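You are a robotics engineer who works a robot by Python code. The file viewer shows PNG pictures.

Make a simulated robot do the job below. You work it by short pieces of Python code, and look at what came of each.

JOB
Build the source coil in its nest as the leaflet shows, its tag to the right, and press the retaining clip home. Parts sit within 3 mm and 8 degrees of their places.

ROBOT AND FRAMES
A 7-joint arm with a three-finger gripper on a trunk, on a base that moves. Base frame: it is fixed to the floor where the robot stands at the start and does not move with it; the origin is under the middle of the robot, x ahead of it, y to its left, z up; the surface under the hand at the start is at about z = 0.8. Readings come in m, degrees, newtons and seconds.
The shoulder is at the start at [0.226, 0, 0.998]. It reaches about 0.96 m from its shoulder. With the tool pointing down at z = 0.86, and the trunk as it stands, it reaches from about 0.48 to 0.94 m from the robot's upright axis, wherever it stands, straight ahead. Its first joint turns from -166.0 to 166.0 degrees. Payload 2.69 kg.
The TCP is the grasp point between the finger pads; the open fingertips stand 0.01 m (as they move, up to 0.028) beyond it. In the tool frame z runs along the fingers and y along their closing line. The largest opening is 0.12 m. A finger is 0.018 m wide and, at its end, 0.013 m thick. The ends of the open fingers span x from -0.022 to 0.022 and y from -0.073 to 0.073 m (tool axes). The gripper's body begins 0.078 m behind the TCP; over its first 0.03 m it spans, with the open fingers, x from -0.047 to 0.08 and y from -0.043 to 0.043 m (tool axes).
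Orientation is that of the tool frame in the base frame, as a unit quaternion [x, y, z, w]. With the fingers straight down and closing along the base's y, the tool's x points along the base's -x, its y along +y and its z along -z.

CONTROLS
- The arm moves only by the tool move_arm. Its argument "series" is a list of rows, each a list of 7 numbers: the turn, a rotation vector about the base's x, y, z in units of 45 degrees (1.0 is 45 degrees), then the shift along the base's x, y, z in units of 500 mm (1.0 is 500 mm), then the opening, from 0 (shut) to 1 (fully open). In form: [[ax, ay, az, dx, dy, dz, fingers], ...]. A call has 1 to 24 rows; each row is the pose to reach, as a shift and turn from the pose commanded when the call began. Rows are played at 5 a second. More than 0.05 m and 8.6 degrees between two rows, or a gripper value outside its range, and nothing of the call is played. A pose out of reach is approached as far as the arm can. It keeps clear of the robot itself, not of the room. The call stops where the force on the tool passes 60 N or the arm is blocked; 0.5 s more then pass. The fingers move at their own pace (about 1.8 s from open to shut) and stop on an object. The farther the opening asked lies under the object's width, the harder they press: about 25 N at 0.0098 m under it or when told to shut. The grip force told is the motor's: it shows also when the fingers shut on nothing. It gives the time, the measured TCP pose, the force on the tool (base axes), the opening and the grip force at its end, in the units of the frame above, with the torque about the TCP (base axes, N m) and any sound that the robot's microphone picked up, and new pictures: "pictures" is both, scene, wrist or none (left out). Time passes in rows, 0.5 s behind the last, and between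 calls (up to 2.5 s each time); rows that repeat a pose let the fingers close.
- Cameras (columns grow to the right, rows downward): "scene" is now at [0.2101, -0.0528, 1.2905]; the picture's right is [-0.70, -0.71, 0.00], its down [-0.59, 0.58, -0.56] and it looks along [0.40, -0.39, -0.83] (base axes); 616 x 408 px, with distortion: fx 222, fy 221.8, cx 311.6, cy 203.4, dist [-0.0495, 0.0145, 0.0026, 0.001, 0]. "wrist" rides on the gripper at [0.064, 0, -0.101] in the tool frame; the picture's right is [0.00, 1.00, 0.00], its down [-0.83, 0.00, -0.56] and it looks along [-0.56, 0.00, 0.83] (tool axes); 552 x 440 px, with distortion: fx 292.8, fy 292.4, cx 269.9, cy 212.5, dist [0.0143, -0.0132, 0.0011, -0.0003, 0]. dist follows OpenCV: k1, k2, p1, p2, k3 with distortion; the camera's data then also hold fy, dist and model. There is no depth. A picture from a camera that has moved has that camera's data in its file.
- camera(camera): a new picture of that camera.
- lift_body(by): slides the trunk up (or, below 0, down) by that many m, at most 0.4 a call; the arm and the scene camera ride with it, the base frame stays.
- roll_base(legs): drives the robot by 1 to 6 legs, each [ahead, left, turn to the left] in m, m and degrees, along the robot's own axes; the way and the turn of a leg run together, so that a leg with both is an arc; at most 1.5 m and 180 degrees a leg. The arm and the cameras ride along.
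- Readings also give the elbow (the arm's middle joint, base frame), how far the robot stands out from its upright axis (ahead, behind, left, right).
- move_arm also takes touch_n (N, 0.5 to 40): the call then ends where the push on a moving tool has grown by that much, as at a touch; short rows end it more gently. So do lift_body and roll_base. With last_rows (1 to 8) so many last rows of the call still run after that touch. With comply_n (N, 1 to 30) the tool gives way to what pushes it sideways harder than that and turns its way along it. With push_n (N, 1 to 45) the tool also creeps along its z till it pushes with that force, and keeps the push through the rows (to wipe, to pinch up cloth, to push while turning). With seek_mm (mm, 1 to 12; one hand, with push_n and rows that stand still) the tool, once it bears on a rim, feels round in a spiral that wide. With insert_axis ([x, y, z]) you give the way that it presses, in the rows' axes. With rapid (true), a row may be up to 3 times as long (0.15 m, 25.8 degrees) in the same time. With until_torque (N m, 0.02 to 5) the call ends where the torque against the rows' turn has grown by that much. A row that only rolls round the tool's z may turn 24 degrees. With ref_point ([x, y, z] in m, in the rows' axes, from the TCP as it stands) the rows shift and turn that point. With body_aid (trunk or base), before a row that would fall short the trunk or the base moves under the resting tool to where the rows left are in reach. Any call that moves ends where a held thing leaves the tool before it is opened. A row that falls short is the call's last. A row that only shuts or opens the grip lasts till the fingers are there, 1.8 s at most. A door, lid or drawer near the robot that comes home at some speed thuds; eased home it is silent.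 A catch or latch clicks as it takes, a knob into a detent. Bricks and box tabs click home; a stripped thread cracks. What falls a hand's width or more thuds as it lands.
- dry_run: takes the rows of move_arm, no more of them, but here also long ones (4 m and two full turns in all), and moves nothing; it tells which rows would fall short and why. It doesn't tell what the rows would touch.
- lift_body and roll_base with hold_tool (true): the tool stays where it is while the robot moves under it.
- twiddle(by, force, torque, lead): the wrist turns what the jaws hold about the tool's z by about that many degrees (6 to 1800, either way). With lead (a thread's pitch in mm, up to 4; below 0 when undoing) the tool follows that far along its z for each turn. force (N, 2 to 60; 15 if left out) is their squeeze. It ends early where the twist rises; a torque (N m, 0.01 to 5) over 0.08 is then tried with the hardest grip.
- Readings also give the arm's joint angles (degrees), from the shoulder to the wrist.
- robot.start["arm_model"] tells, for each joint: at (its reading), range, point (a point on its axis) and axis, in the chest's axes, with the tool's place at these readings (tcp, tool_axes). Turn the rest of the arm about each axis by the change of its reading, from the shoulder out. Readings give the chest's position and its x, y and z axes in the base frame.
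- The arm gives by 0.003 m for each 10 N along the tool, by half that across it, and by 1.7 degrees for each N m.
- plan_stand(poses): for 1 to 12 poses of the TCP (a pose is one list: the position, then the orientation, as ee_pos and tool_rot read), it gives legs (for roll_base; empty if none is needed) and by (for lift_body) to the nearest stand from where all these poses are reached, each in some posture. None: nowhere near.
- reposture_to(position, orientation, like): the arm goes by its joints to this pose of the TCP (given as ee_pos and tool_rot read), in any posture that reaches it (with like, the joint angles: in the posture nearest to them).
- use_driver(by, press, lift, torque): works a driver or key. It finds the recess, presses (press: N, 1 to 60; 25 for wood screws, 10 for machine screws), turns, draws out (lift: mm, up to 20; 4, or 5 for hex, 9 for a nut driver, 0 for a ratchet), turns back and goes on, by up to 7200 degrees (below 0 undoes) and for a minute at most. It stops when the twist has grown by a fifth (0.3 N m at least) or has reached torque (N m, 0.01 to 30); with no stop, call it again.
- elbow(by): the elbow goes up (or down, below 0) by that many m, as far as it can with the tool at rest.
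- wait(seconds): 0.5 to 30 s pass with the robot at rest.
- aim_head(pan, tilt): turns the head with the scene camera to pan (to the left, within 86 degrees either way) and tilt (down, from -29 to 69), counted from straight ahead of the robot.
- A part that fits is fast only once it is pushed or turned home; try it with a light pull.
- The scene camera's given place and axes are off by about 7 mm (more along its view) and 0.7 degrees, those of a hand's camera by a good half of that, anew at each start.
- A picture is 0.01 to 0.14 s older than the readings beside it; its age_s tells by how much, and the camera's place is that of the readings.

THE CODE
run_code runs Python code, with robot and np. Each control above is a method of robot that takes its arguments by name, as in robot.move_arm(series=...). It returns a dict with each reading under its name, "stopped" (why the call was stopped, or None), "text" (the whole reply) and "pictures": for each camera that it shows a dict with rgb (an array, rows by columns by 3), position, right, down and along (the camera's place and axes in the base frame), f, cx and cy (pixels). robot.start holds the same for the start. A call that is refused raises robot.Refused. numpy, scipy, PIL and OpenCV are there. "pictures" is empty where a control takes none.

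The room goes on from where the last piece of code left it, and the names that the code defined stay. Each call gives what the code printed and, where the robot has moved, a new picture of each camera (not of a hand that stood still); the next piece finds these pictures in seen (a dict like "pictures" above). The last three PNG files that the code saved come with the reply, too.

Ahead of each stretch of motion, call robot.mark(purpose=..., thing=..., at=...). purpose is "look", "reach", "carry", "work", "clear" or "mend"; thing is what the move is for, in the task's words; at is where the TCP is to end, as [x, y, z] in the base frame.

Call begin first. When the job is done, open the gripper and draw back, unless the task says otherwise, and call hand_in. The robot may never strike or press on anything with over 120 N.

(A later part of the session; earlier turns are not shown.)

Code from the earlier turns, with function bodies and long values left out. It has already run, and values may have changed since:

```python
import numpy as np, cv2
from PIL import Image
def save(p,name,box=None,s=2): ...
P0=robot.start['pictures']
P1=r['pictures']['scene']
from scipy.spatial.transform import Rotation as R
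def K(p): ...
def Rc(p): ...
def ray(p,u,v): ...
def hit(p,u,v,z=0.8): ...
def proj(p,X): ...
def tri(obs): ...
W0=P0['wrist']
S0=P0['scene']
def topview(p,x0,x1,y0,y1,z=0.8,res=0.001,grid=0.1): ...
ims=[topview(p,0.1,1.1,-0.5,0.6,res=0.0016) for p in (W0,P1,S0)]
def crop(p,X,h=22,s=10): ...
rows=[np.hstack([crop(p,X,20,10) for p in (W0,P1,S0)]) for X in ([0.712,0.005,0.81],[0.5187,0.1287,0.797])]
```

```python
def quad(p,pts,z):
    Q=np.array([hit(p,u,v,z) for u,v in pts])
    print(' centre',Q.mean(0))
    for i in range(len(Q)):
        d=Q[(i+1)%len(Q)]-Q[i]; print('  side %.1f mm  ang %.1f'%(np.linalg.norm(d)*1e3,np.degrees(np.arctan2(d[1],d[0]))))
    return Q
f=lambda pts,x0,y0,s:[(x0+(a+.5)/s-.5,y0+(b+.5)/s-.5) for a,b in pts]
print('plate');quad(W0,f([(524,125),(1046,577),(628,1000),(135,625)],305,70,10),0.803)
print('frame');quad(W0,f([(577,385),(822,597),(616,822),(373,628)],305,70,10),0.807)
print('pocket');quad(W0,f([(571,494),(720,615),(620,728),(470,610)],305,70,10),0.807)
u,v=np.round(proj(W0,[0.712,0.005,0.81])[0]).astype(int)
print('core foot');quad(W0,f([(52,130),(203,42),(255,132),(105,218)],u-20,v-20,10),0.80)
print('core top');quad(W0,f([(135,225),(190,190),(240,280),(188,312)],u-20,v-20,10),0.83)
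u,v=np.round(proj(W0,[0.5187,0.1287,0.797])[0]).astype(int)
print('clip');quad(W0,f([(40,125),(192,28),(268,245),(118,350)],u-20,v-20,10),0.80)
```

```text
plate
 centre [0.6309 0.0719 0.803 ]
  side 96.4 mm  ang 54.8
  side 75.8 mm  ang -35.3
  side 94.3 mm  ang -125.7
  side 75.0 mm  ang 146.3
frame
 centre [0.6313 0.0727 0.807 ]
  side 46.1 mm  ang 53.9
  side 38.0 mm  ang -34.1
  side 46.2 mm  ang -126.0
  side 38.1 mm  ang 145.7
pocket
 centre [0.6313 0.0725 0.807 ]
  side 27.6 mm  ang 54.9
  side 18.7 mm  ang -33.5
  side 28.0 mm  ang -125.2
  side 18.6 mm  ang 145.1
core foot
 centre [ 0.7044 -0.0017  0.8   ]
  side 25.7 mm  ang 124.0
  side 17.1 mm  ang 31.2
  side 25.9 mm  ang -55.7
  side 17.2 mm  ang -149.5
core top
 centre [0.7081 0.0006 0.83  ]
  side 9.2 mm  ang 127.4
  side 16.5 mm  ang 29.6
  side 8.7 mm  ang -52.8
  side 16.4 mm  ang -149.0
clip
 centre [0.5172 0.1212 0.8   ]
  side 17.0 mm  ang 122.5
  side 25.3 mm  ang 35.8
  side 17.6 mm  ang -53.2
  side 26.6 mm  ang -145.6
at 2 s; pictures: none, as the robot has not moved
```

```python
AM=robot.start['arm_model']
def fk(q,chest=(0.1251,-0.0002,0.9971),allp=False):
    T=np.eye(4);pts=[]
    for i in range(7):
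        a=np.array(AM['axis'][i]);a=a/np.linalg.norm(a);p=np.array(AM['point'][i])
        pts.append(T[:3,:3]@p+T[:3,3]+chest)
        Ri=R.from_rotvec(a*np.radians(q[i]-AM['at'][i])).as_matrix()
        Ti=np.eye(4);Ti[:3,:3]=Ri;Ti[:3,3]=p-Ri@p;T=T@Ti
    pos=T[:3,:3]@np.array(AM['tcp'])+T[:3,3]+chest;Rt=T[:3,:3]@np.array(AM['tool_axes']).T
    return (pos,Rt,np.array(pts)) if allp else (pos,Rt)
Rdown=R.from_quat([0,1,0,0])
def Ryaw(psi): return R.from_euler('z',psi,degrees=True)*Rdown
cmd={'p':np.array(robot.start['ee_pos']),'R':R.from_quat(robot.start['tool_rot'])}
def row(p,Rr,g):
    return list((Rr*cmd['R'].inv()).as_rotvec(degrees=True)/45)+list((np.array(p)-cmd['p'])/0.5)+[float(g)]
def rowy(p,dpsi,g): return [0,0,dpsi/45]+list((np.array(p)-cmd['p'])/0.5)+[float(g)]
for psi in (34,-35,-60,-90,-125,-146,214):
    rows=[rowy([0.62,0.03,1.10],psi*0.25,1),rowy([0.68,0.05,1.08],psi*0.5,1),rowy([0.70,0.03,1.02],psi*0.75,1),rowy([0.705,0.0,0.95],psi,0.4),rowy([0.705,0.0,0.84],psi,0.4)]
    print(psi, robot.dry_run(series=rows)['text'])
```

```text
34 every row is in reach
-35 every row is in reach
-60 would fall short: row 3, 4, 5 (row 3: joint 6, 7 at its end (1 is at the shoulder); short by 0.011 m and 3.0 degrees; another posture of the arm reaches the last pose; with body_aid the robot looks for a place from which the rows are in reach)
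-90 would fall short: row 2, 3, 4, 5 (row 2: joint 6, 7 at its end (1 is at the shoulder); short by 0.015 m and 5.0 degrees; another posture of the arm reaches the last pose; with body_aid the robot looks for a place from which the rows are in reach)
-125 would fall short: row 2, 3, 4, 5 (row 2: joint 6, 7 at its end (1 is at the shoulder); short by 0.041 m and 20.0 degrees; another posture of the arm reaches the last pose; with body_aid the robot looks for a place from which the rows are in reach)
-146 would fall short: row 2, 3, 4, 5 (row 2: joint 6, 7 at its end (1 is at the shoulder); short by 0.052 m and 29.0 degrees; another posture of the arm reaches the last pose; with body_aid the robot looks for a place from which the rows are in reach)
214 every row is in reach
at 2 s; pictures: scene, wrist
```

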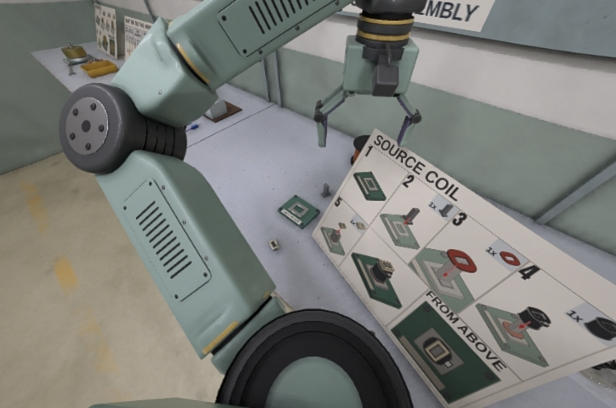

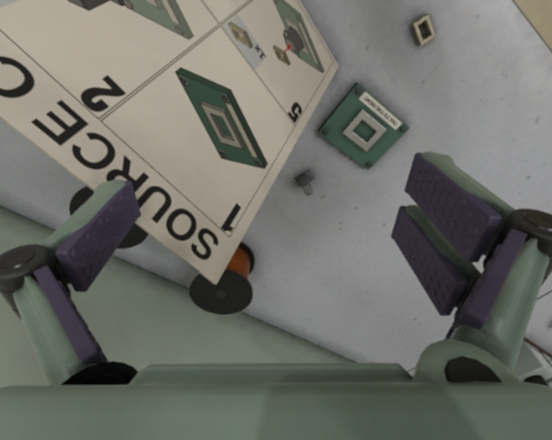

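```python
from scipy.interpolate import CubicSpline, PchipInterpolator
cmd={'p':np.array(robot.start['ee_pos']),'R':R.from_quat(robot.start['tool_rot']),'psi':0.0,'g':1.0}
LOG=[]
def yaw_of(q):
    M=R.from_quat(q).as_matrix(); return np.degrees(np.arctan2(-M[1,0],-M[0,0]))
def plan(wps,n):
    # wps: list of (x,y,z,psi,g); smooth path from the commanded pose
    A=np.array([list(cmd['p'])+[cmd['psi'],cmd['g']]]+[list(w) for w in wps],float)
    d=np.sqrt((np.diff(A[:,:3],axis=0)**2).sum(1)+(np.diff(A[:,3])*0.002)**2)+1e-6
    s=np.r_[0,np.cumsum(d)]/d.sum()
    f=PchipInterpolator(s,A)
    t=np.arange(1,n+1)/n
    e=0.5*t+0.5*(3*t**2-2*t**3)
    return f(e)
def rows_of(Q):
    return [row(q[:3],Ryaw(q[3]),min(1,max(0,q[4]))) for q in Q]
def rows_of(Q):
    out=[]
    for q in Q:
        dpsi=q[3]-cmd['psi']
        base=(Ryaw(cmd['psi'])*cmd['R'].inv())
        rv=(R.from_euler('z',dpsi,degrees=True)*base).as_rotvec(degrees=True)
        out.append([float(a) for a in list(rv/45)+list((q[:3]-cmd['p'])/0.5)]+[float(min(1,max(0,q[4])))])
    return out
def show(r):
    print('t',r['time_s'],'pos',r['ee_pos'],'yaw %.2f'%yaw_of(r['tool_rot']),'zaxis',R.from_quat(r['tool_rot']).as_matrix()[:,2],'F',r['contact_force'],'M',r['moment'],'w',r['grip_width'],'gf',r['grip_force'],'stopped',r['stopped'])
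    print('  q',r['joint angles'],'elbow',r['elbow'],'chest',r['chest position'],'base',r['robot x, y, heading'])
    extra=[l for l in r['text'].split('\n') if l.split(':')[0] not in ('time_s','ee_pos','tool_rot','contact_force','moment','grip_width','grip_force','joint angles','elbow','trunk travel left (down, up)','robot x, y, heading','stands out','chest position','chest axes','head pan, tilt')]
    if extra: print('  ',extra)
def go(Q,**kw):
    Q=np.array(Q,float)
    r=robot.move_arm(series=rows_of(Q),**kw)
    q=Q[-1]
    cmd.update(p=q[:3].copy(),psi=q[3],g=q[4],R=Ryaw(q[3]))
    LOG.append(r);show(r)
    return r
Q=plan([(0.625,0.03,1.10,55,1),(0.695,0.035,1.06,140,1),(0.712,0.005,0.95,214,1)],20)
print(Q)
print(np.abs(np.diff(Q[:,3])).max())
print(robot.dry_run(series=rows_of(Q))['text'])
```

```text
[[  0.5761  -0.0408   1.0913   5.0796   1.    ]
 [  0.5828  -0.0263   1.0941  11.509    1.    ]
 [  0.5908  -0.0103   1.0966  19.2404   1.    ]
 [  0.5997   0.0057   1.0984  28.2236   1.    ]
 [  0.6096   0.0195   1.0995  38.3999   1.    ]
 [  0.6201   0.0284   1.1     49.6979   1.    ]
 [  0.6317   0.0309   1.0995  62.1424   1.    ]
 [  0.6451   0.0322   1.0963  76.0388   1.    ]
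 [  0.6595   0.0334   1.0903  90.9714   1.    ]
 [  0.6734   0.0342   1.0823 106.3529   1.    ]
 [  0.6851   0.0347   1.0729 121.5512   1.    ]
 [  0.6934   0.035    1.063  135.9429   1.    ]
 [  0.6981   0.0344   1.0522 149.2009   1.    ]
 [  0.7022   0.032    1.0387 161.6725   1.    ]
 [  0.7056   0.0281   1.0233 173.2591   1.    ]
 [  0.7082   0.0233   1.007  183.8382   1.    ]
 [  0.7101   0.0182   0.9907 193.2993   1.    ]
 [  0.7113   0.0133   0.9752 201.5419   1.    ]
 [  0.7119   0.0088   0.9615 208.4723   1.    ]
 [  0.712    0.005    0.95   214.       1.    ]]
15.381478539556468
would fall short: row 16, 17, 18, 19, 20 (row 16: joint 6, 7 at its end (1 is at the shoulder); short by 0.006 m and 134.0 degrees; another posture of the arm reaches the last pose; with body_aid the robot looks for a place from which the rows are in reach)
at 2 s; pictures: scene, wrist
```

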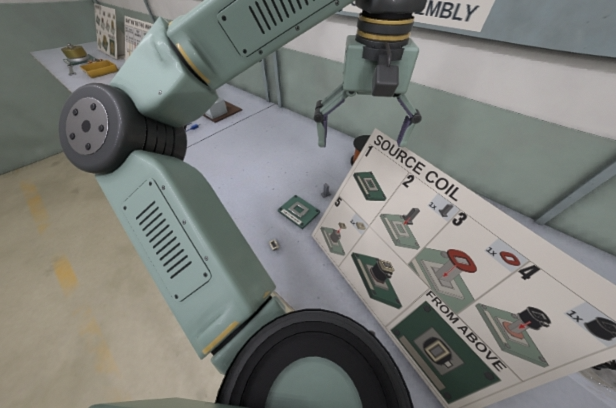

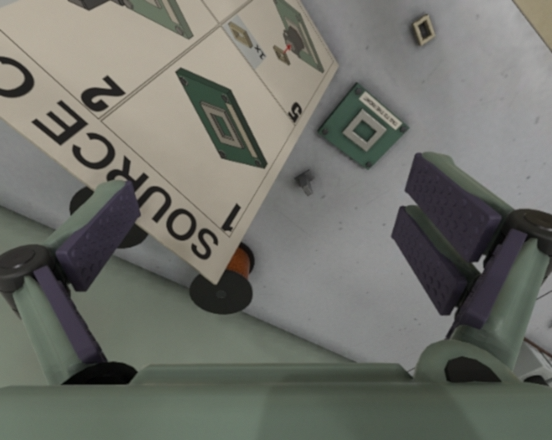

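```python
def rows_of(Q):
    out=[]
    for q in Q:
        out.append([0.,0.,float((q[3]-cmd['psi'])/45)]+[float(a) for a in (q[:3]-cmd['p'])/0.5]+[float(min(1,max(0,q[4])))])
    return out
t=robot.dry_run(series=rows_of(Q))['text'];print(t)
if 'every row' in t:
    robot.mark(purpose="reach", thing="core", at=[0.705,0.0,0.84])
    try:
        r=go(Q,pictures='both')
        W1=r['pictures']['wrist'];S1=r['pictures']['scene']
        save(W1,'w.png',None,2.5)
    except robot.Refused as e: print('refused',e)
```

```text
every row is in reach
refused row 4 steps farther than a row can; nothing moved
at 2 s; pictures: scene, wrist
```

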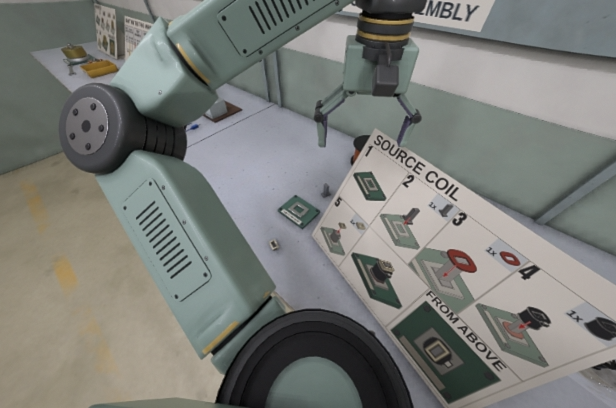

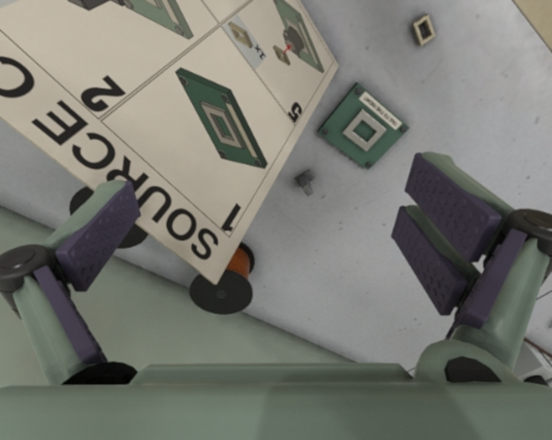

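```python
Q=plan([(0.625,0.03,1.10,55,1),(0.695,0.035,1.06,135,1),(0.712,0.008,0.96,204,1)],24)
A=np.array([list(cmd['p'])+[0,1]]+[list(q) for q in Q])
psis=np.arange(1,25)*8.5
Q=np.stack([np.interp(psis,A[:,3],A[:,i]) for i in range(5)],1)
print(np.linalg.norm(np.diff(Q[:,:3],axis=0),axis=1).max())
t=robot.dry_run(series=rows_of(Q))['text'];print(t)
if 'every row' in t:
    robot.mark(purpose="reach", thing="core", at=[0.705,0.0,0.84])
    r=go(Q,pictures='both')
    W1=r['pictures']['wrist'];S1=r['pictures']['scene']
    save(W1,'w.png',None,2.5)
```

```text
0.02026699614228576
every row is in reach
t 6.8 pos [0.7128, 0.0071, 0.9619] yaw -155.99 zaxis [-0.0071  0.0046 -1.    ] F [0.2, 0.3, 0.6] M [0.04, -0.01, -0.03] w 0.1198 gf 0.0 stopped None
  q [-53.8, 111.7, 79.1, 98.0, 66.8, 97.5, -71.8] elbow [0.4495, 0.2467, 1.1396] chest [0.125, 0.0007, 0.9988] base [0.0011, -0.0018, 0.1]
   ["joints allow a turn about the tool's z of: [250.0, -100.0]"]
at 7 s; pictures: scene, wrist, w.png
```

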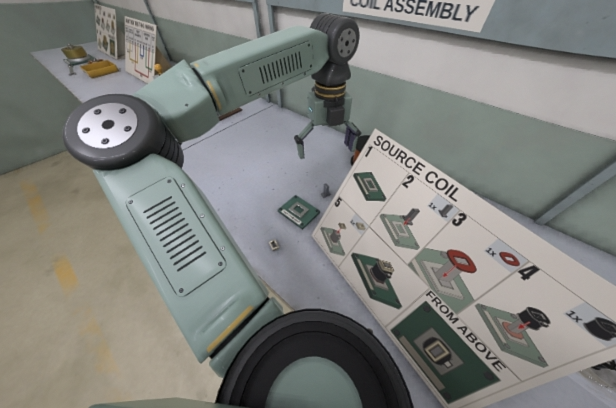

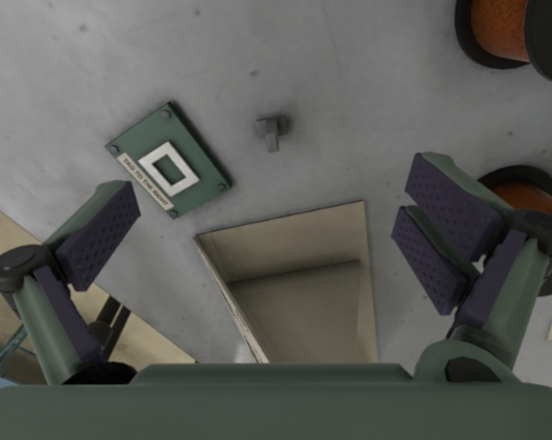

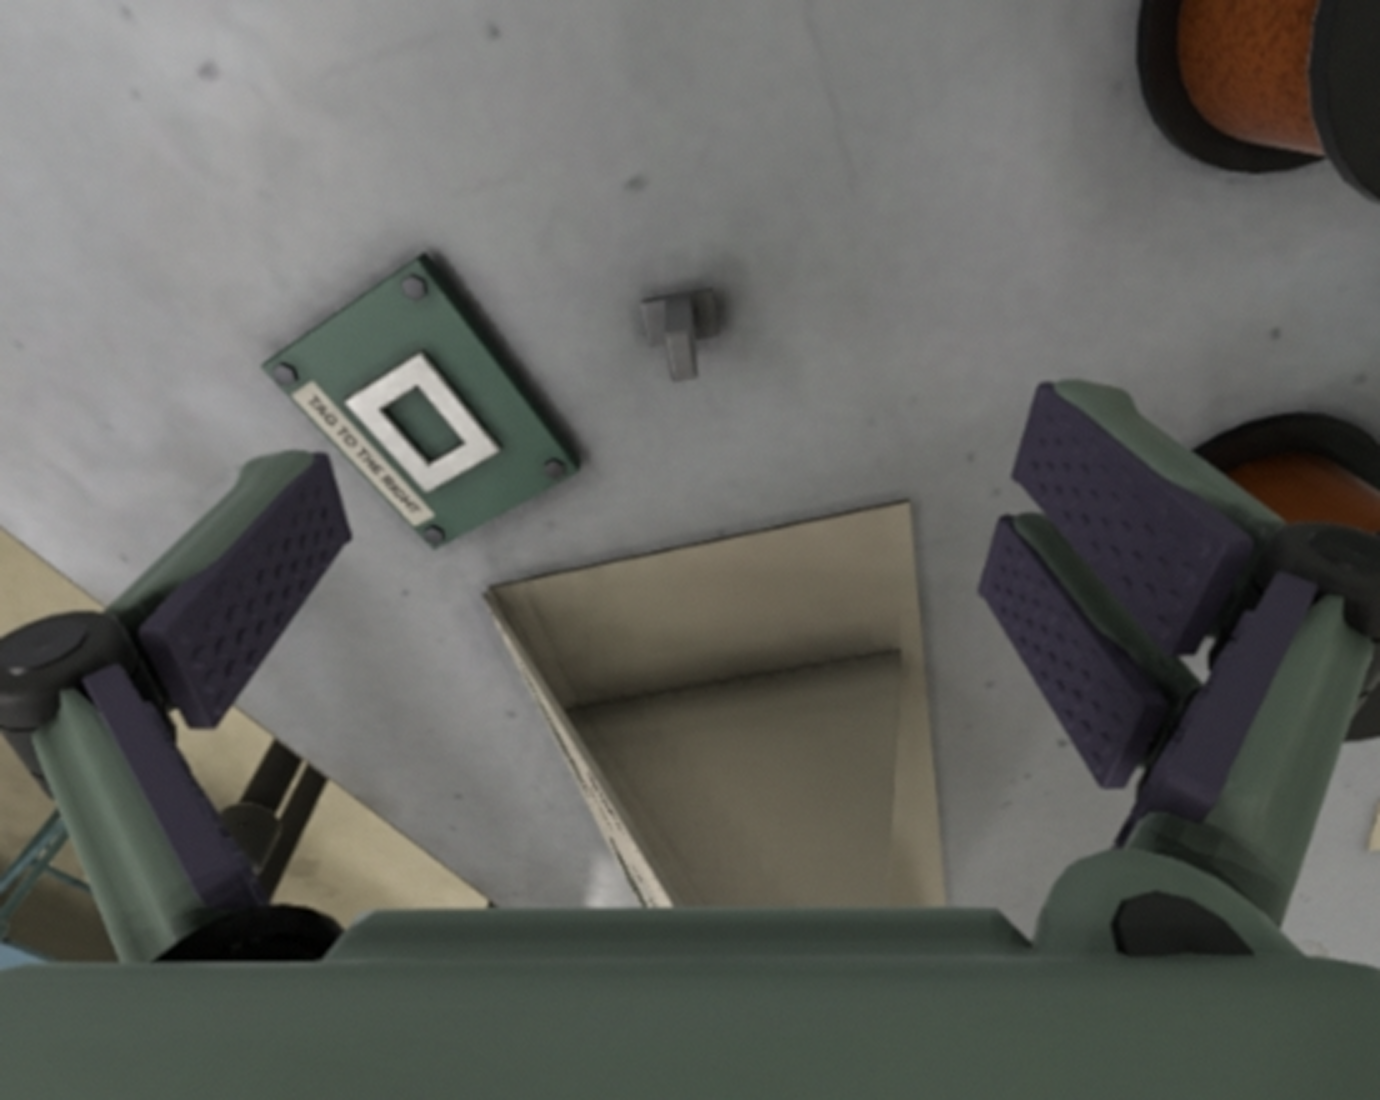

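```python
def topviewT(p,x0,x1,y0,y1,z=0.8,res=0.001,ang=-35):
    # view in the bench's axes
    q=dict(p);Rz=R.from_euler('z',-ang,degrees=True).as_matrix()
    for k in ('position','right','down','along'): q[k]=Rz@np.array(p[k])
    return topview(q,x0,x1,y0,y1,z,res)
ims=[topviewT(p,0.15,1.0,-0.5,1.3,res=0.002) for p in (W0,W1,S1,S0)]
Image.fromarray(np.vstack([np.hstack(ims[:2]),np.hstack(ims[2:])])).save('top.png')
save(S1,'s.png',None,2.5)
```

```text
at 7 s; pictures: top.png, s.png
```

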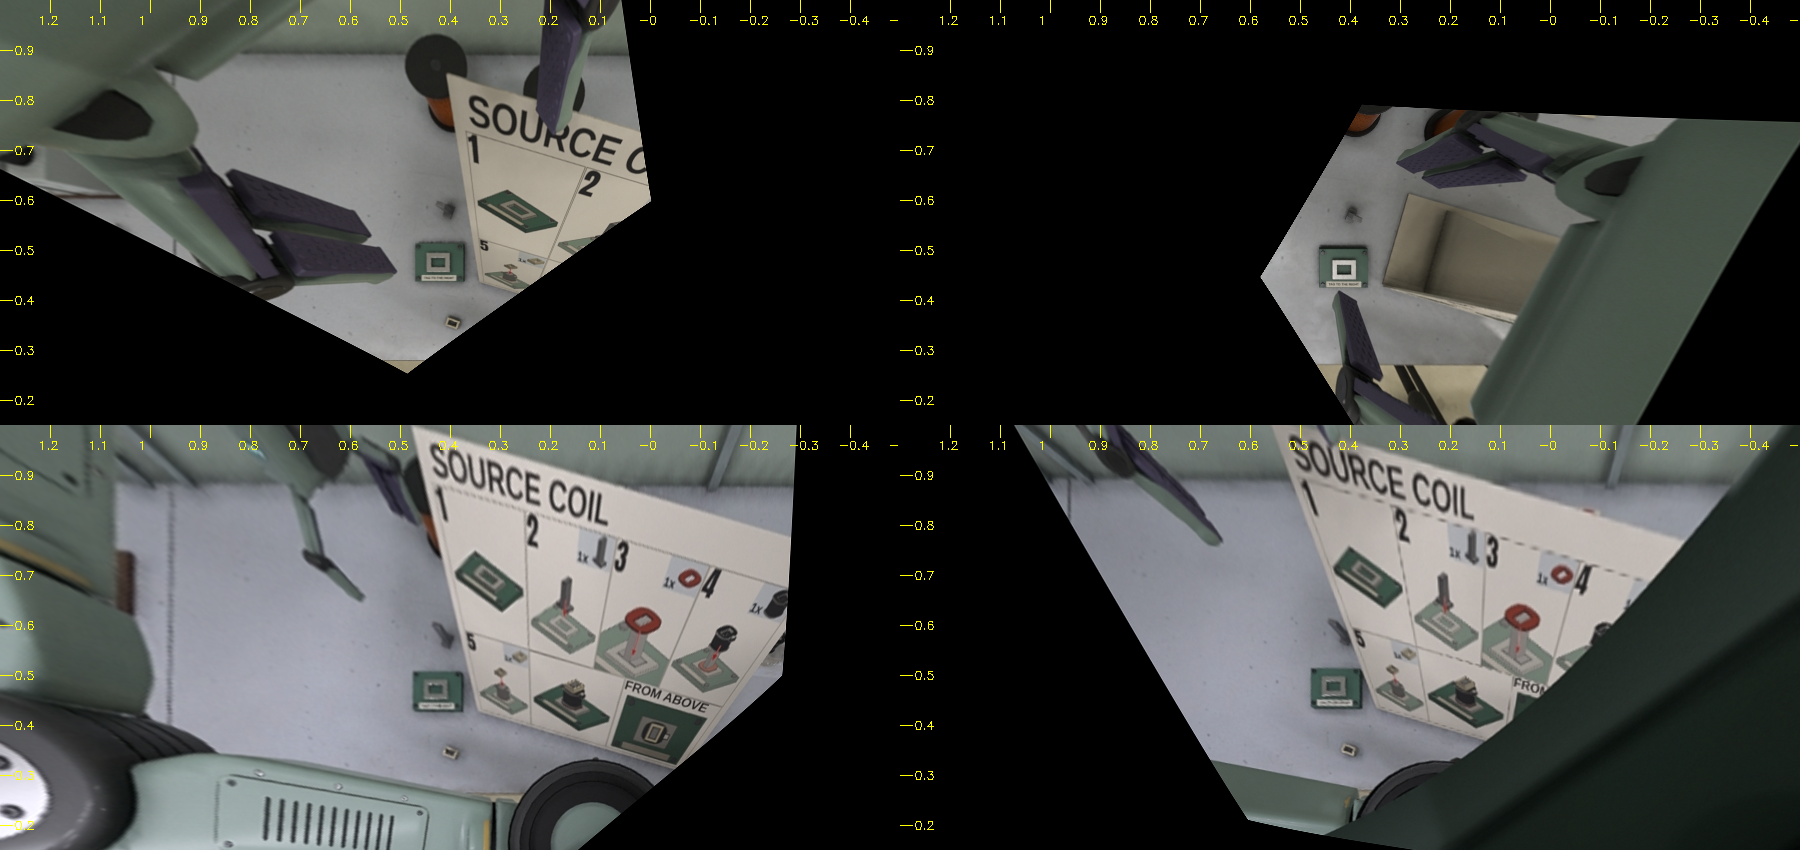

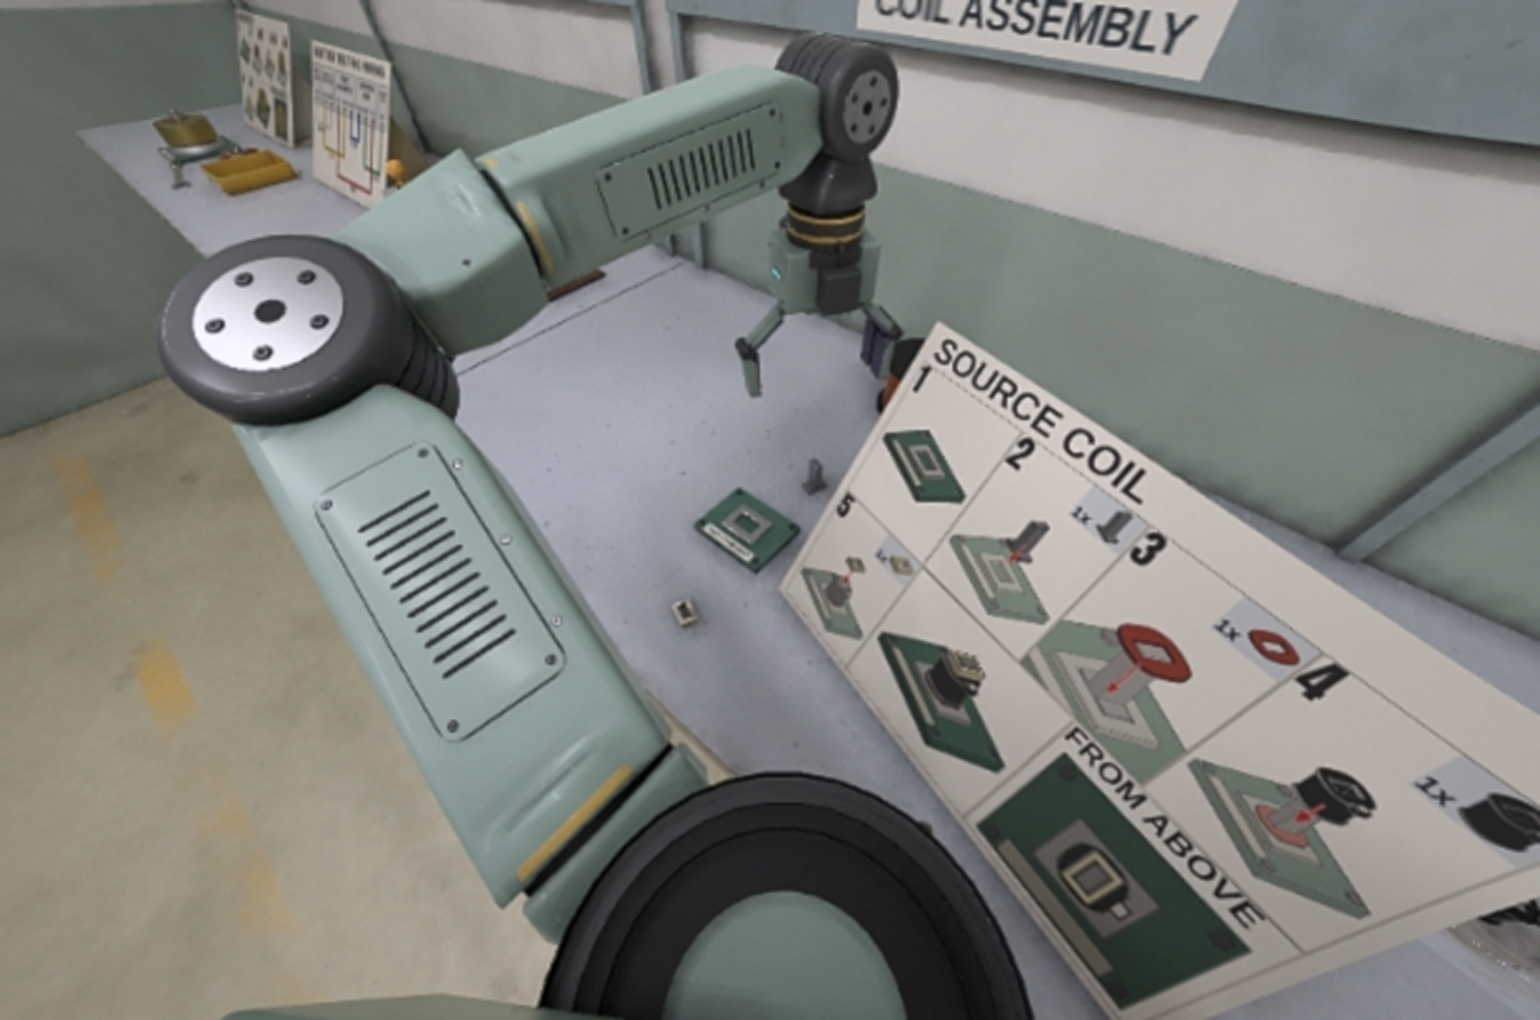

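```python
robot.mark(purpose="look", thing="washer and coil", at=[0.712,0.008,0.96])
r=robot.aim_head(pan=-75,tilt=28)
S2=r['pictures']['scene'];print({k:v for k,v in S2.items() if k!='rgb'})
save(S2,'s.png',None,2.5)
```

```text
{'position': array([ 0.1815, -0.095 ,  1.3348]), 'right': array([-0.966 , -0.2586,  0.    ]), 'down': array([-0.1212,  0.4529, -0.8833]), 'along': array([ 0.2284, -0.8532, -0.4689]), 'f': 222.0, 'cx': 311.6, 'cy': 203.4, 'fy': 221.8, 'dist': array([-0.0495,  0.0145,  0.0026,  0.001 ,  0.    ]), 'model': 'radial', 'age_s': 0.031}
at 9 s; pictures: scene, wrist, s.png
```

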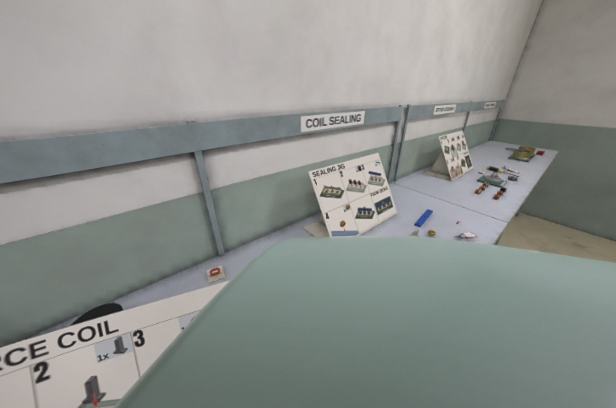

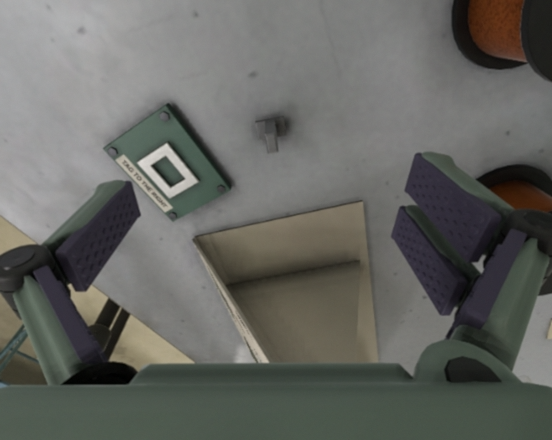

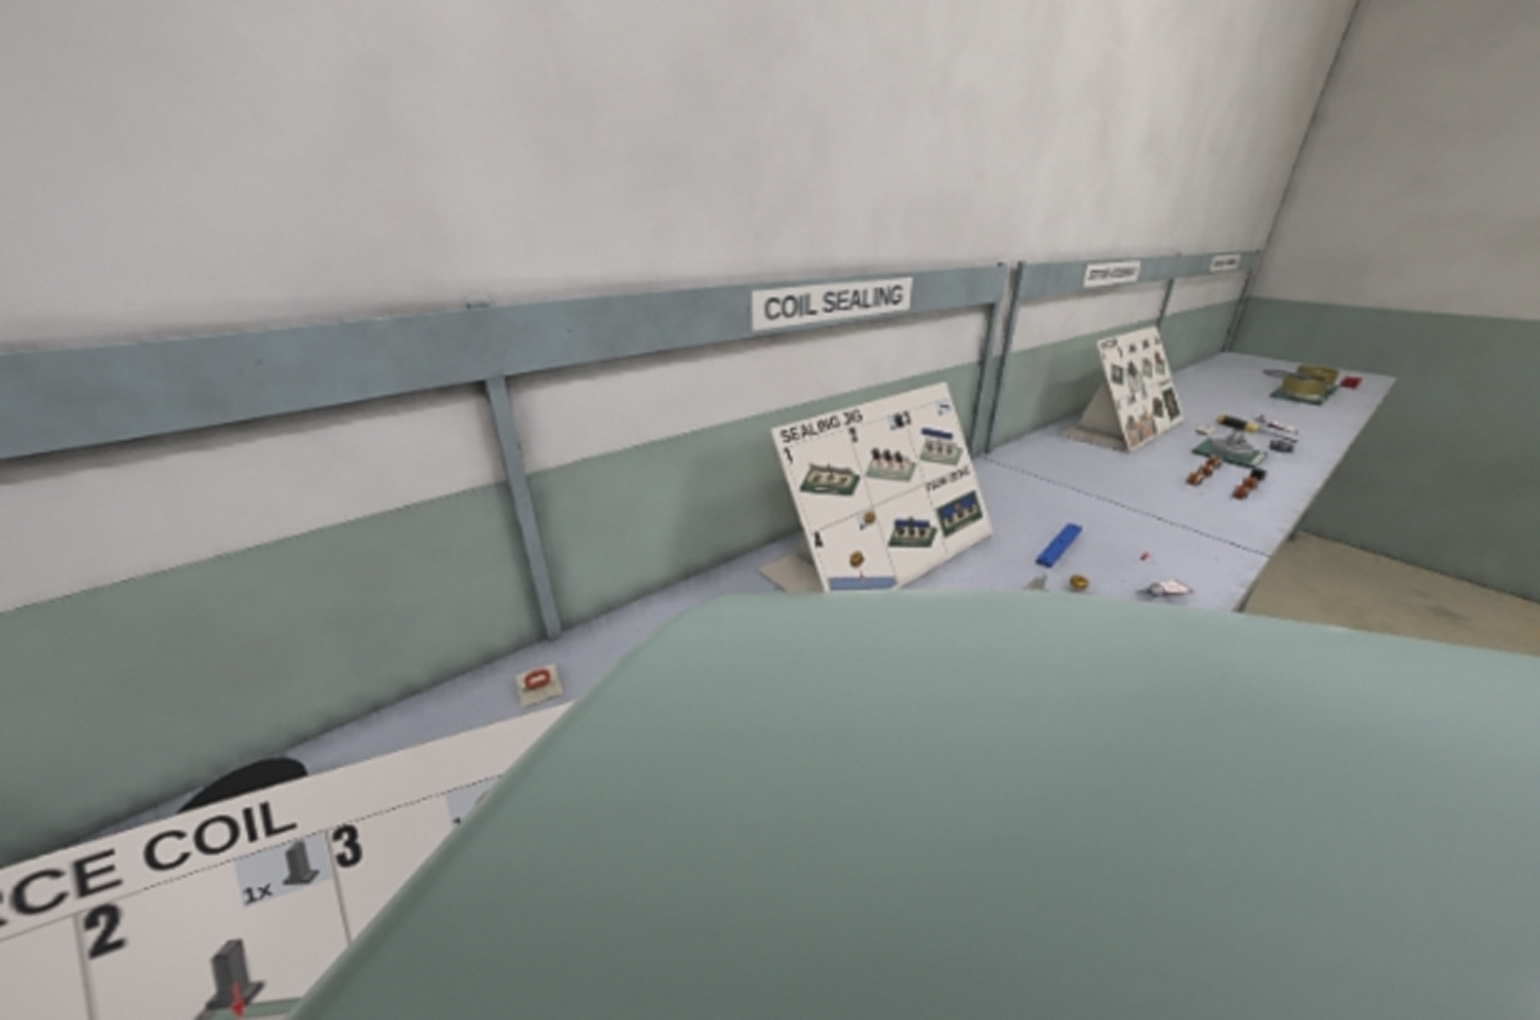

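```python
Rb=R.from_euler('z',35,degrees=True).as_matrix()
def T(p): return Rb@np.array(p)      # base -> bench axes
def B(p): return Rb.T@np.array(p)
for z in (0.8,0.81,0.82): 
    X=hit(S2,215,272,z);print(z,X,T(X))
print(tri([(S2,214.6,269),(S0,326.5,129.5)]))
save(S2,'s.png',(190,250,240,295),20)
print('spool1',T(hit(W1,505,20,0.8)),'spool2',T(hit(W1,525,205,0.8)),'stand',T(hit(W1,549,337,0.8)))
print('foot',T(hit(W1,363.6,200.4,0.8)),T(hit(W1,195,236,0.8)))
save(W1,'w.png',(245,105,300,160),18)
save(W1,'w2.png',(95,90,245,230),8)
```

```text
0.8 [ 0.6241 -0.5242  0.8   ] [ 0.8119 -0.0714  0.8   ]
0.81 [ 0.6159 -0.5161  0.81  ] [ 0.8005 -0.0696  0.81  ]
0.82 [ 0.6076 -0.5081  0.82  ] [ 0.7892 -0.0677  0.82  ]
(array([ 0.6183, -0.521 ,  0.8171]), [array([0.2, 0.2]), array([-0.2, -0.2])])
spool1 [0.7604 0.3802 0.8   ] spool2 [0.7573 0.1933 0.8   ] stand [ 0.7671 -0.0818  0.8   ]
foot [0.6139 0.2833 0.8   ] [0.4316 0.3346 0.8   ]
at 9 s; pictures: s.png, w.png, w2.png
```

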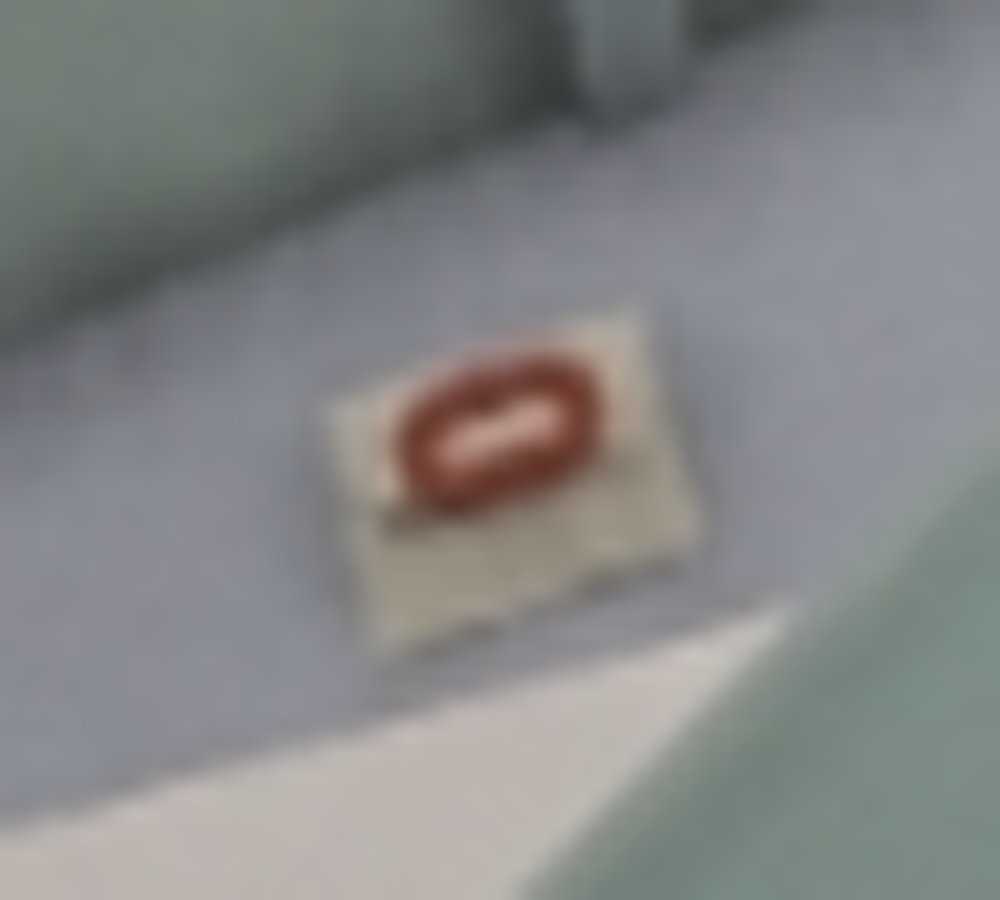

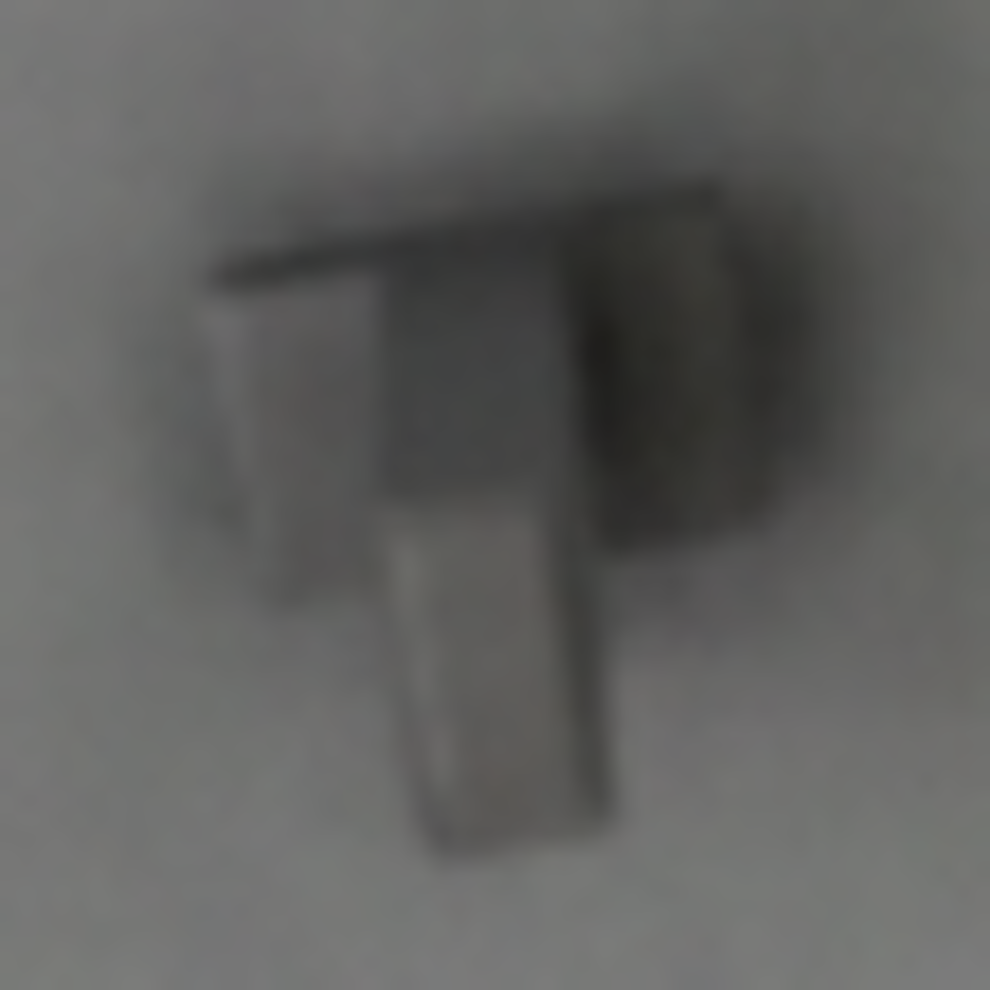

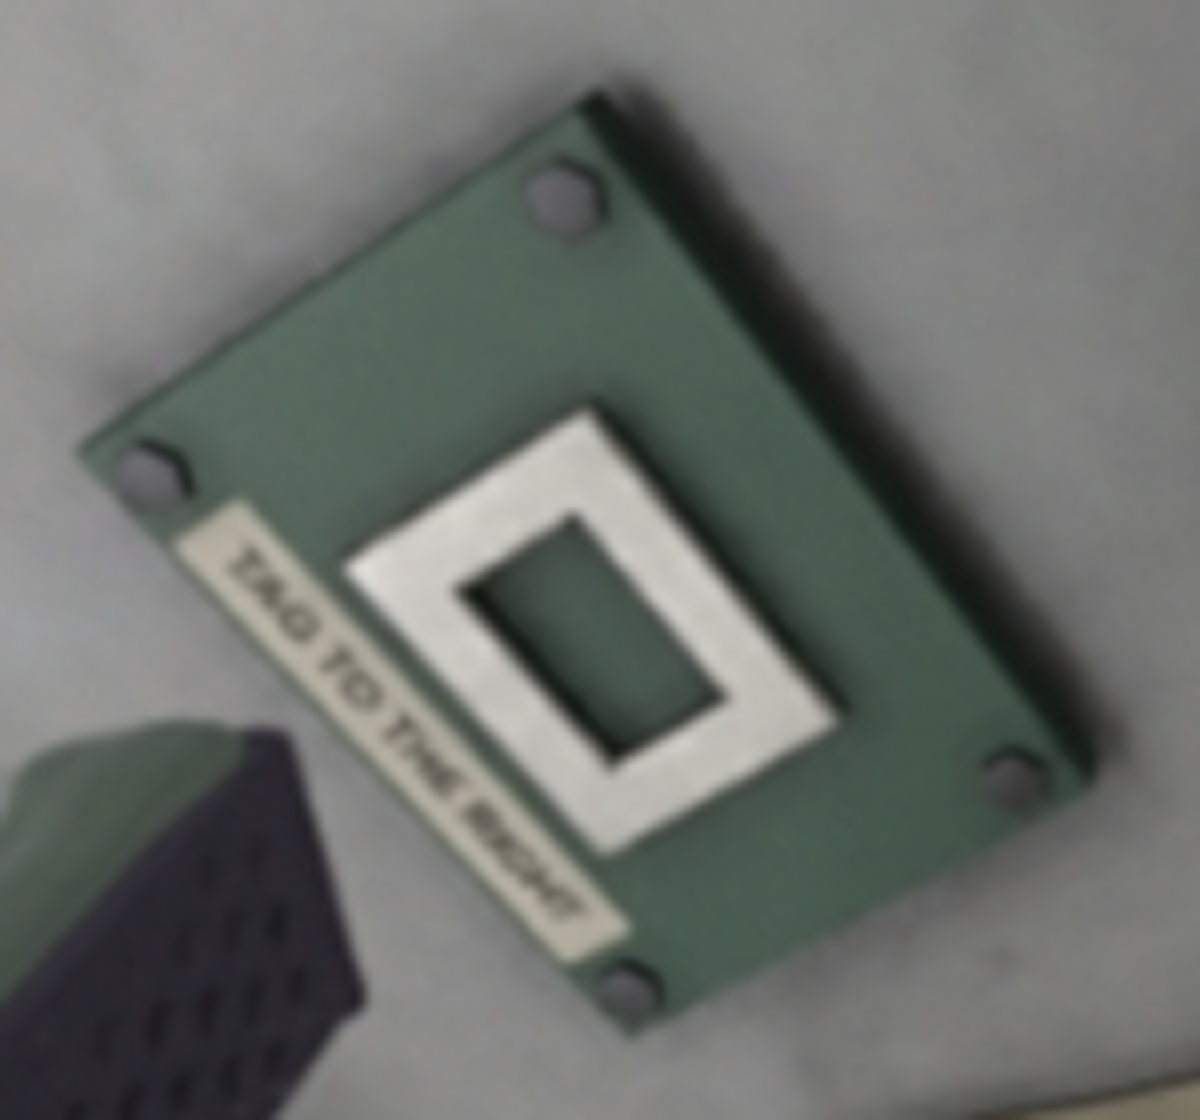

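```python
from scipy.optimize import least_squares
from scipy.ndimage import map_coordinates, gaussian_filter
CAL=np.zeros(6)
def cor(p,c=None):
    c=CAL if c is None else c
    M=Rc(p);q=dict(p);M2=M@R.from_rotvec(c[:3]).as_matrix()
    q['position']=np.array(p['position'])+M@c[3:];q['right'],q['down'],q['along']=M2.T;return q
def gray(p): return gaussian_filter(p['rgb'].astype(float).mean(2),0.5)
def edge_pts(p,a,b,sign=0,w=2.5,trim=0.15,step=1.5,G=None):
    # subpixel edge points near the picture segment a-b; sign: +1 brighter on the right of a->b (picture), -1 darker
    G=gray(p) if G is None else G
    a=np.array(a,float);b=np.array(b,float);L=np.linalg.norm(b-a);t=(b-a)/L;n=np.array([-t[1],t[0]])
    ss=np.arange(-w,w+1e-6,0.1);out=[]
    for s in np.arange(trim*L,(1-trim)*L+1e-6,step):
        c=a+t*s
        prof=np.mean([map_coordinates(G,[c[1]+ss*n[1]+k*t[1],c[0]+ss*n[0]+k*t[0]],order=3,mode='nearest') for k in (-0.7,0,0.7)],0)
        g=np.gradient(prof);g=np.abs(g) if sign==0 else g*sign
        i=np.argmax(g)
        if 0<i<len(ss)-1: out.append(c+n*ss[i])
    return np.array(out)
def refine_quad(p,pts,sign,**kw):
    G=gray(p);Ls=[]
    for i in range(len(pts)):
        E=edge_pts(p,pts[i],pts[(i+1)%len(pts)],sign,G=G,**kw)
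        vx,vy,x0,y0=cv2.fitLine(E.astype(np.float32),cv2.DIST_HUBER,0.3,0.01,0.01).ravel()
        Ls.append(np.cross([x0,y0,1],[x0+vx,y0+vy,1]))
    C=[np.cross(Ls[i-1],Ls[i]) for i in range(len(pts))]
    return np.array([c[:2]/c[2] for c in C])
# order: front-right, front-left, back-left, back-right (as seen from the label)
o0=refine_quad(W0,f([(577,385),(822,597),(616,822),(373,628)],305,70,10),1,w=2)
i0=refine_quad(W0,f([(571,494),(720,615),(620,728),(470,610)],305,70,10),-1,w=2)
o1=refine_quad(W1,f([(607,860),(340,568),(588,405),(843,718)],95,90,8),1,w=2)
i1=refine_quad(W1,f([(612,773),(452,590),(577,510),(732,698)],95,90,8),-1,w=2)
print(o0,i0,o1,i1)
for k in range(4): print(tri([(W0,*o0[k]),(W1,*o1[k])]),tri([(W0,*i0[k]),(W1,*i1[k])]))
for z in (0.807,0.812):
  quad(W0,o0,z);quad(W1,o1,z);quad(W1,i1,z)
```

```text
[[362.1092 108.5294]
 [386.8105 128.9885]
 [366.0615 151.1625]
 [341.6319 132.4527]] [[361.8654 119.0828]
 [376.3581 131.0687]
 [366.6175 141.7978]
 [351.7236 130.2928]] [[169.9486 196.6472]
 [137.183  160.3217]
 [167.6179 140.8127]
 [199.1664 179.8801]] [[170.8611 185.5596]
 [151.1787 163.4046]
 [166.3446 153.4348]
 [185.8067 176.9199]]
(array([0.5993, 0.0618, 0.8193]), [array([ 0.8, -0.1]), array([1. , 0.1])]) (array([0.6121, 0.0638, 0.8198]), [array([ 0.9, -0.1]), array([1.2, 0.1])])
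(array([0.6247, 0.0975, 0.8198]), [array([ 0.6, -0. ]), array([0.8, 0.1])]) (array([0.6272, 0.085 , 0.8201]), [array([ 0.9, -0. ]), array([1.3, 0.1])])
(array([0.6542, 0.0767, 0.8205]), [array([ 0.8, -0. ]), array([1.2, 0.2])]) (array([0.6418, 0.0753, 0.8193]), [array([ 0.7, -0.1]), array([1.1, 0.1])])
(array([0.629 , 0.0411, 0.8199]), [array([ 1.1, -0.2]), array([1.5, 0.1])]) (array([0.6265, 0.0535, 0.8193]), [array([ 0.8, -0.1]), array([1.2, 0.1])])
 centre [0.6312 0.0725 0.807 ]
  side 45.6 mm  ang 54.9
  side 37.8 mm  ang -34.8
  side 45.6 mm  ang -125.0
  side 37.8 mm  ang 145.1
 centre [0.6188 0.0722 0.807 ]
  side 45.8 mm  ang 54.7
  side 37.4 mm  ang -35.0
  side 45.6 mm  ang -125.2
  side 37.5 mm  ang 145.3
 centre [0.6189 0.0724 0.807 ]
  side 27.5 mm  ang 55.1
  side 19.1 mm  ang -33.9
  side 27.9 mm  ang -125.3
  side 18.9 mm  ang 144.9
 centre [0.6295 0.0709 0.812 ]
  side 45.0 mm  ang 54.9
  side 37.3 mm  ang -34.8
  side 45.0 mm  ang -125.0
  side 37.3 mm  ang 145.1
 centre [0.6218 0.0714 0.812 ]
  side 44.9 mm  ang 54.7
  side 36.7 mm  ang -35.0
  side 44.7 mm  ang -125.2
  side 36.7 mm  ang 145.3
 centre [0.6219 0.0716 0.812 ]
  side 27.0 mm  ang 55.1
  side 18.8 mm  ang -33.9
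  side 27.4 mm  ang -125.3
  side 18.5 mm  ang 144.9
at 9 s; pictures: none, as the robot has not moved
```

```python
def toolcam(p,r):
    Rt=R.from_quat(r['tool_rot']).as_matrix();return Rt.T@(np.array(p['position'])-r['ee_pos']),Rt.T@Rc(p)
print(toolcam(W0,robot.start),toolcam(W1,LOG[0]))
TC=dict(W0);TC['position']=np.array([0.064,0,-0.101]);
_,Mt=toolcam(W1,LOG[0]);TC['right'],TC['down'],TC['along']=Mt.T
TC['position']=toolcam(W1,LOG[0])[0]
pts=[(0.009,-0.06,0.01),(-0.009,-0.06,0.01),(0.022,0.06,0.01),(0.004,0.06,0.01),(-0.004,0.06,0.01),(-0.022,0.06,0.01)]
uv=proj(TC,pts);print(uv)
def zoom(p,box,s,marks=(),lines=(),gain=1.0):
    im=p['rgb'][box[1]:box[3],box[0]:box[2]]
    im=cv2.resize(np.clip(im.astype(float)*gain,0,255).astype(np.uint8),None,fx=s,fy=s,interpolation=cv2.INTER_CUBIC)
    g=lambda u:(int(round(((u[0]-box[0]+.5)*s-.5)*16)),int(round(((u[1]-box[1]+.5)*s-.5)*16)))
    for m in marks: cv2.circle(im,g(m),40,(255,255,0),-1,cv2.LINE_AA,4)
    for a,b in lines: cv2.line(im,g(a),g(b),(0,255,255),1,cv2.LINE_AA,4)
    return im
Image.fromarray(np.hstack([zoom(W1,(40,140,160,320),5,uv,gain=1.6),zoom(W1,(380,140,520,320),5,uv,gain=1.6)])).save('z.png')
a=topview(W0,0.55,0.9,-0.12,0.22,0.805,0.0005,0.05);b=topview(W1,0.55,0.9,-0.12,0.22,0.805,0.0005,0.05)
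Image.fromarray(np.clip((np.hstack([a,b]).astype(float)-60)*2,0,255).astype(np.uint8)).save('top.png')
```

```text
(array([ 0.0652, -0.0007, -0.1014]), array([[ 0.0036, -0.8297, -0.5582],
       [ 1.    ,  0.0022,  0.0032],
       [-0.0014, -0.5583,  0.8297]])) (array([ 0.064 , -0.0007, -0.0998]), array([[ 0.0074, -0.832 , -0.5548],
       [ 1.    ,  0.0066,  0.0034],
       [ 0.0009, -0.5548,  0.832 ]]))
[[125.9517 175.129 ]
 [136.5992 211.309 ]
 [424.3705 147.3654]
 [411.6724 187.7241]
 [406.6655 203.6577]
 [396.5853 235.7995]]
at 9 s; pictures: z.png, top.png
```

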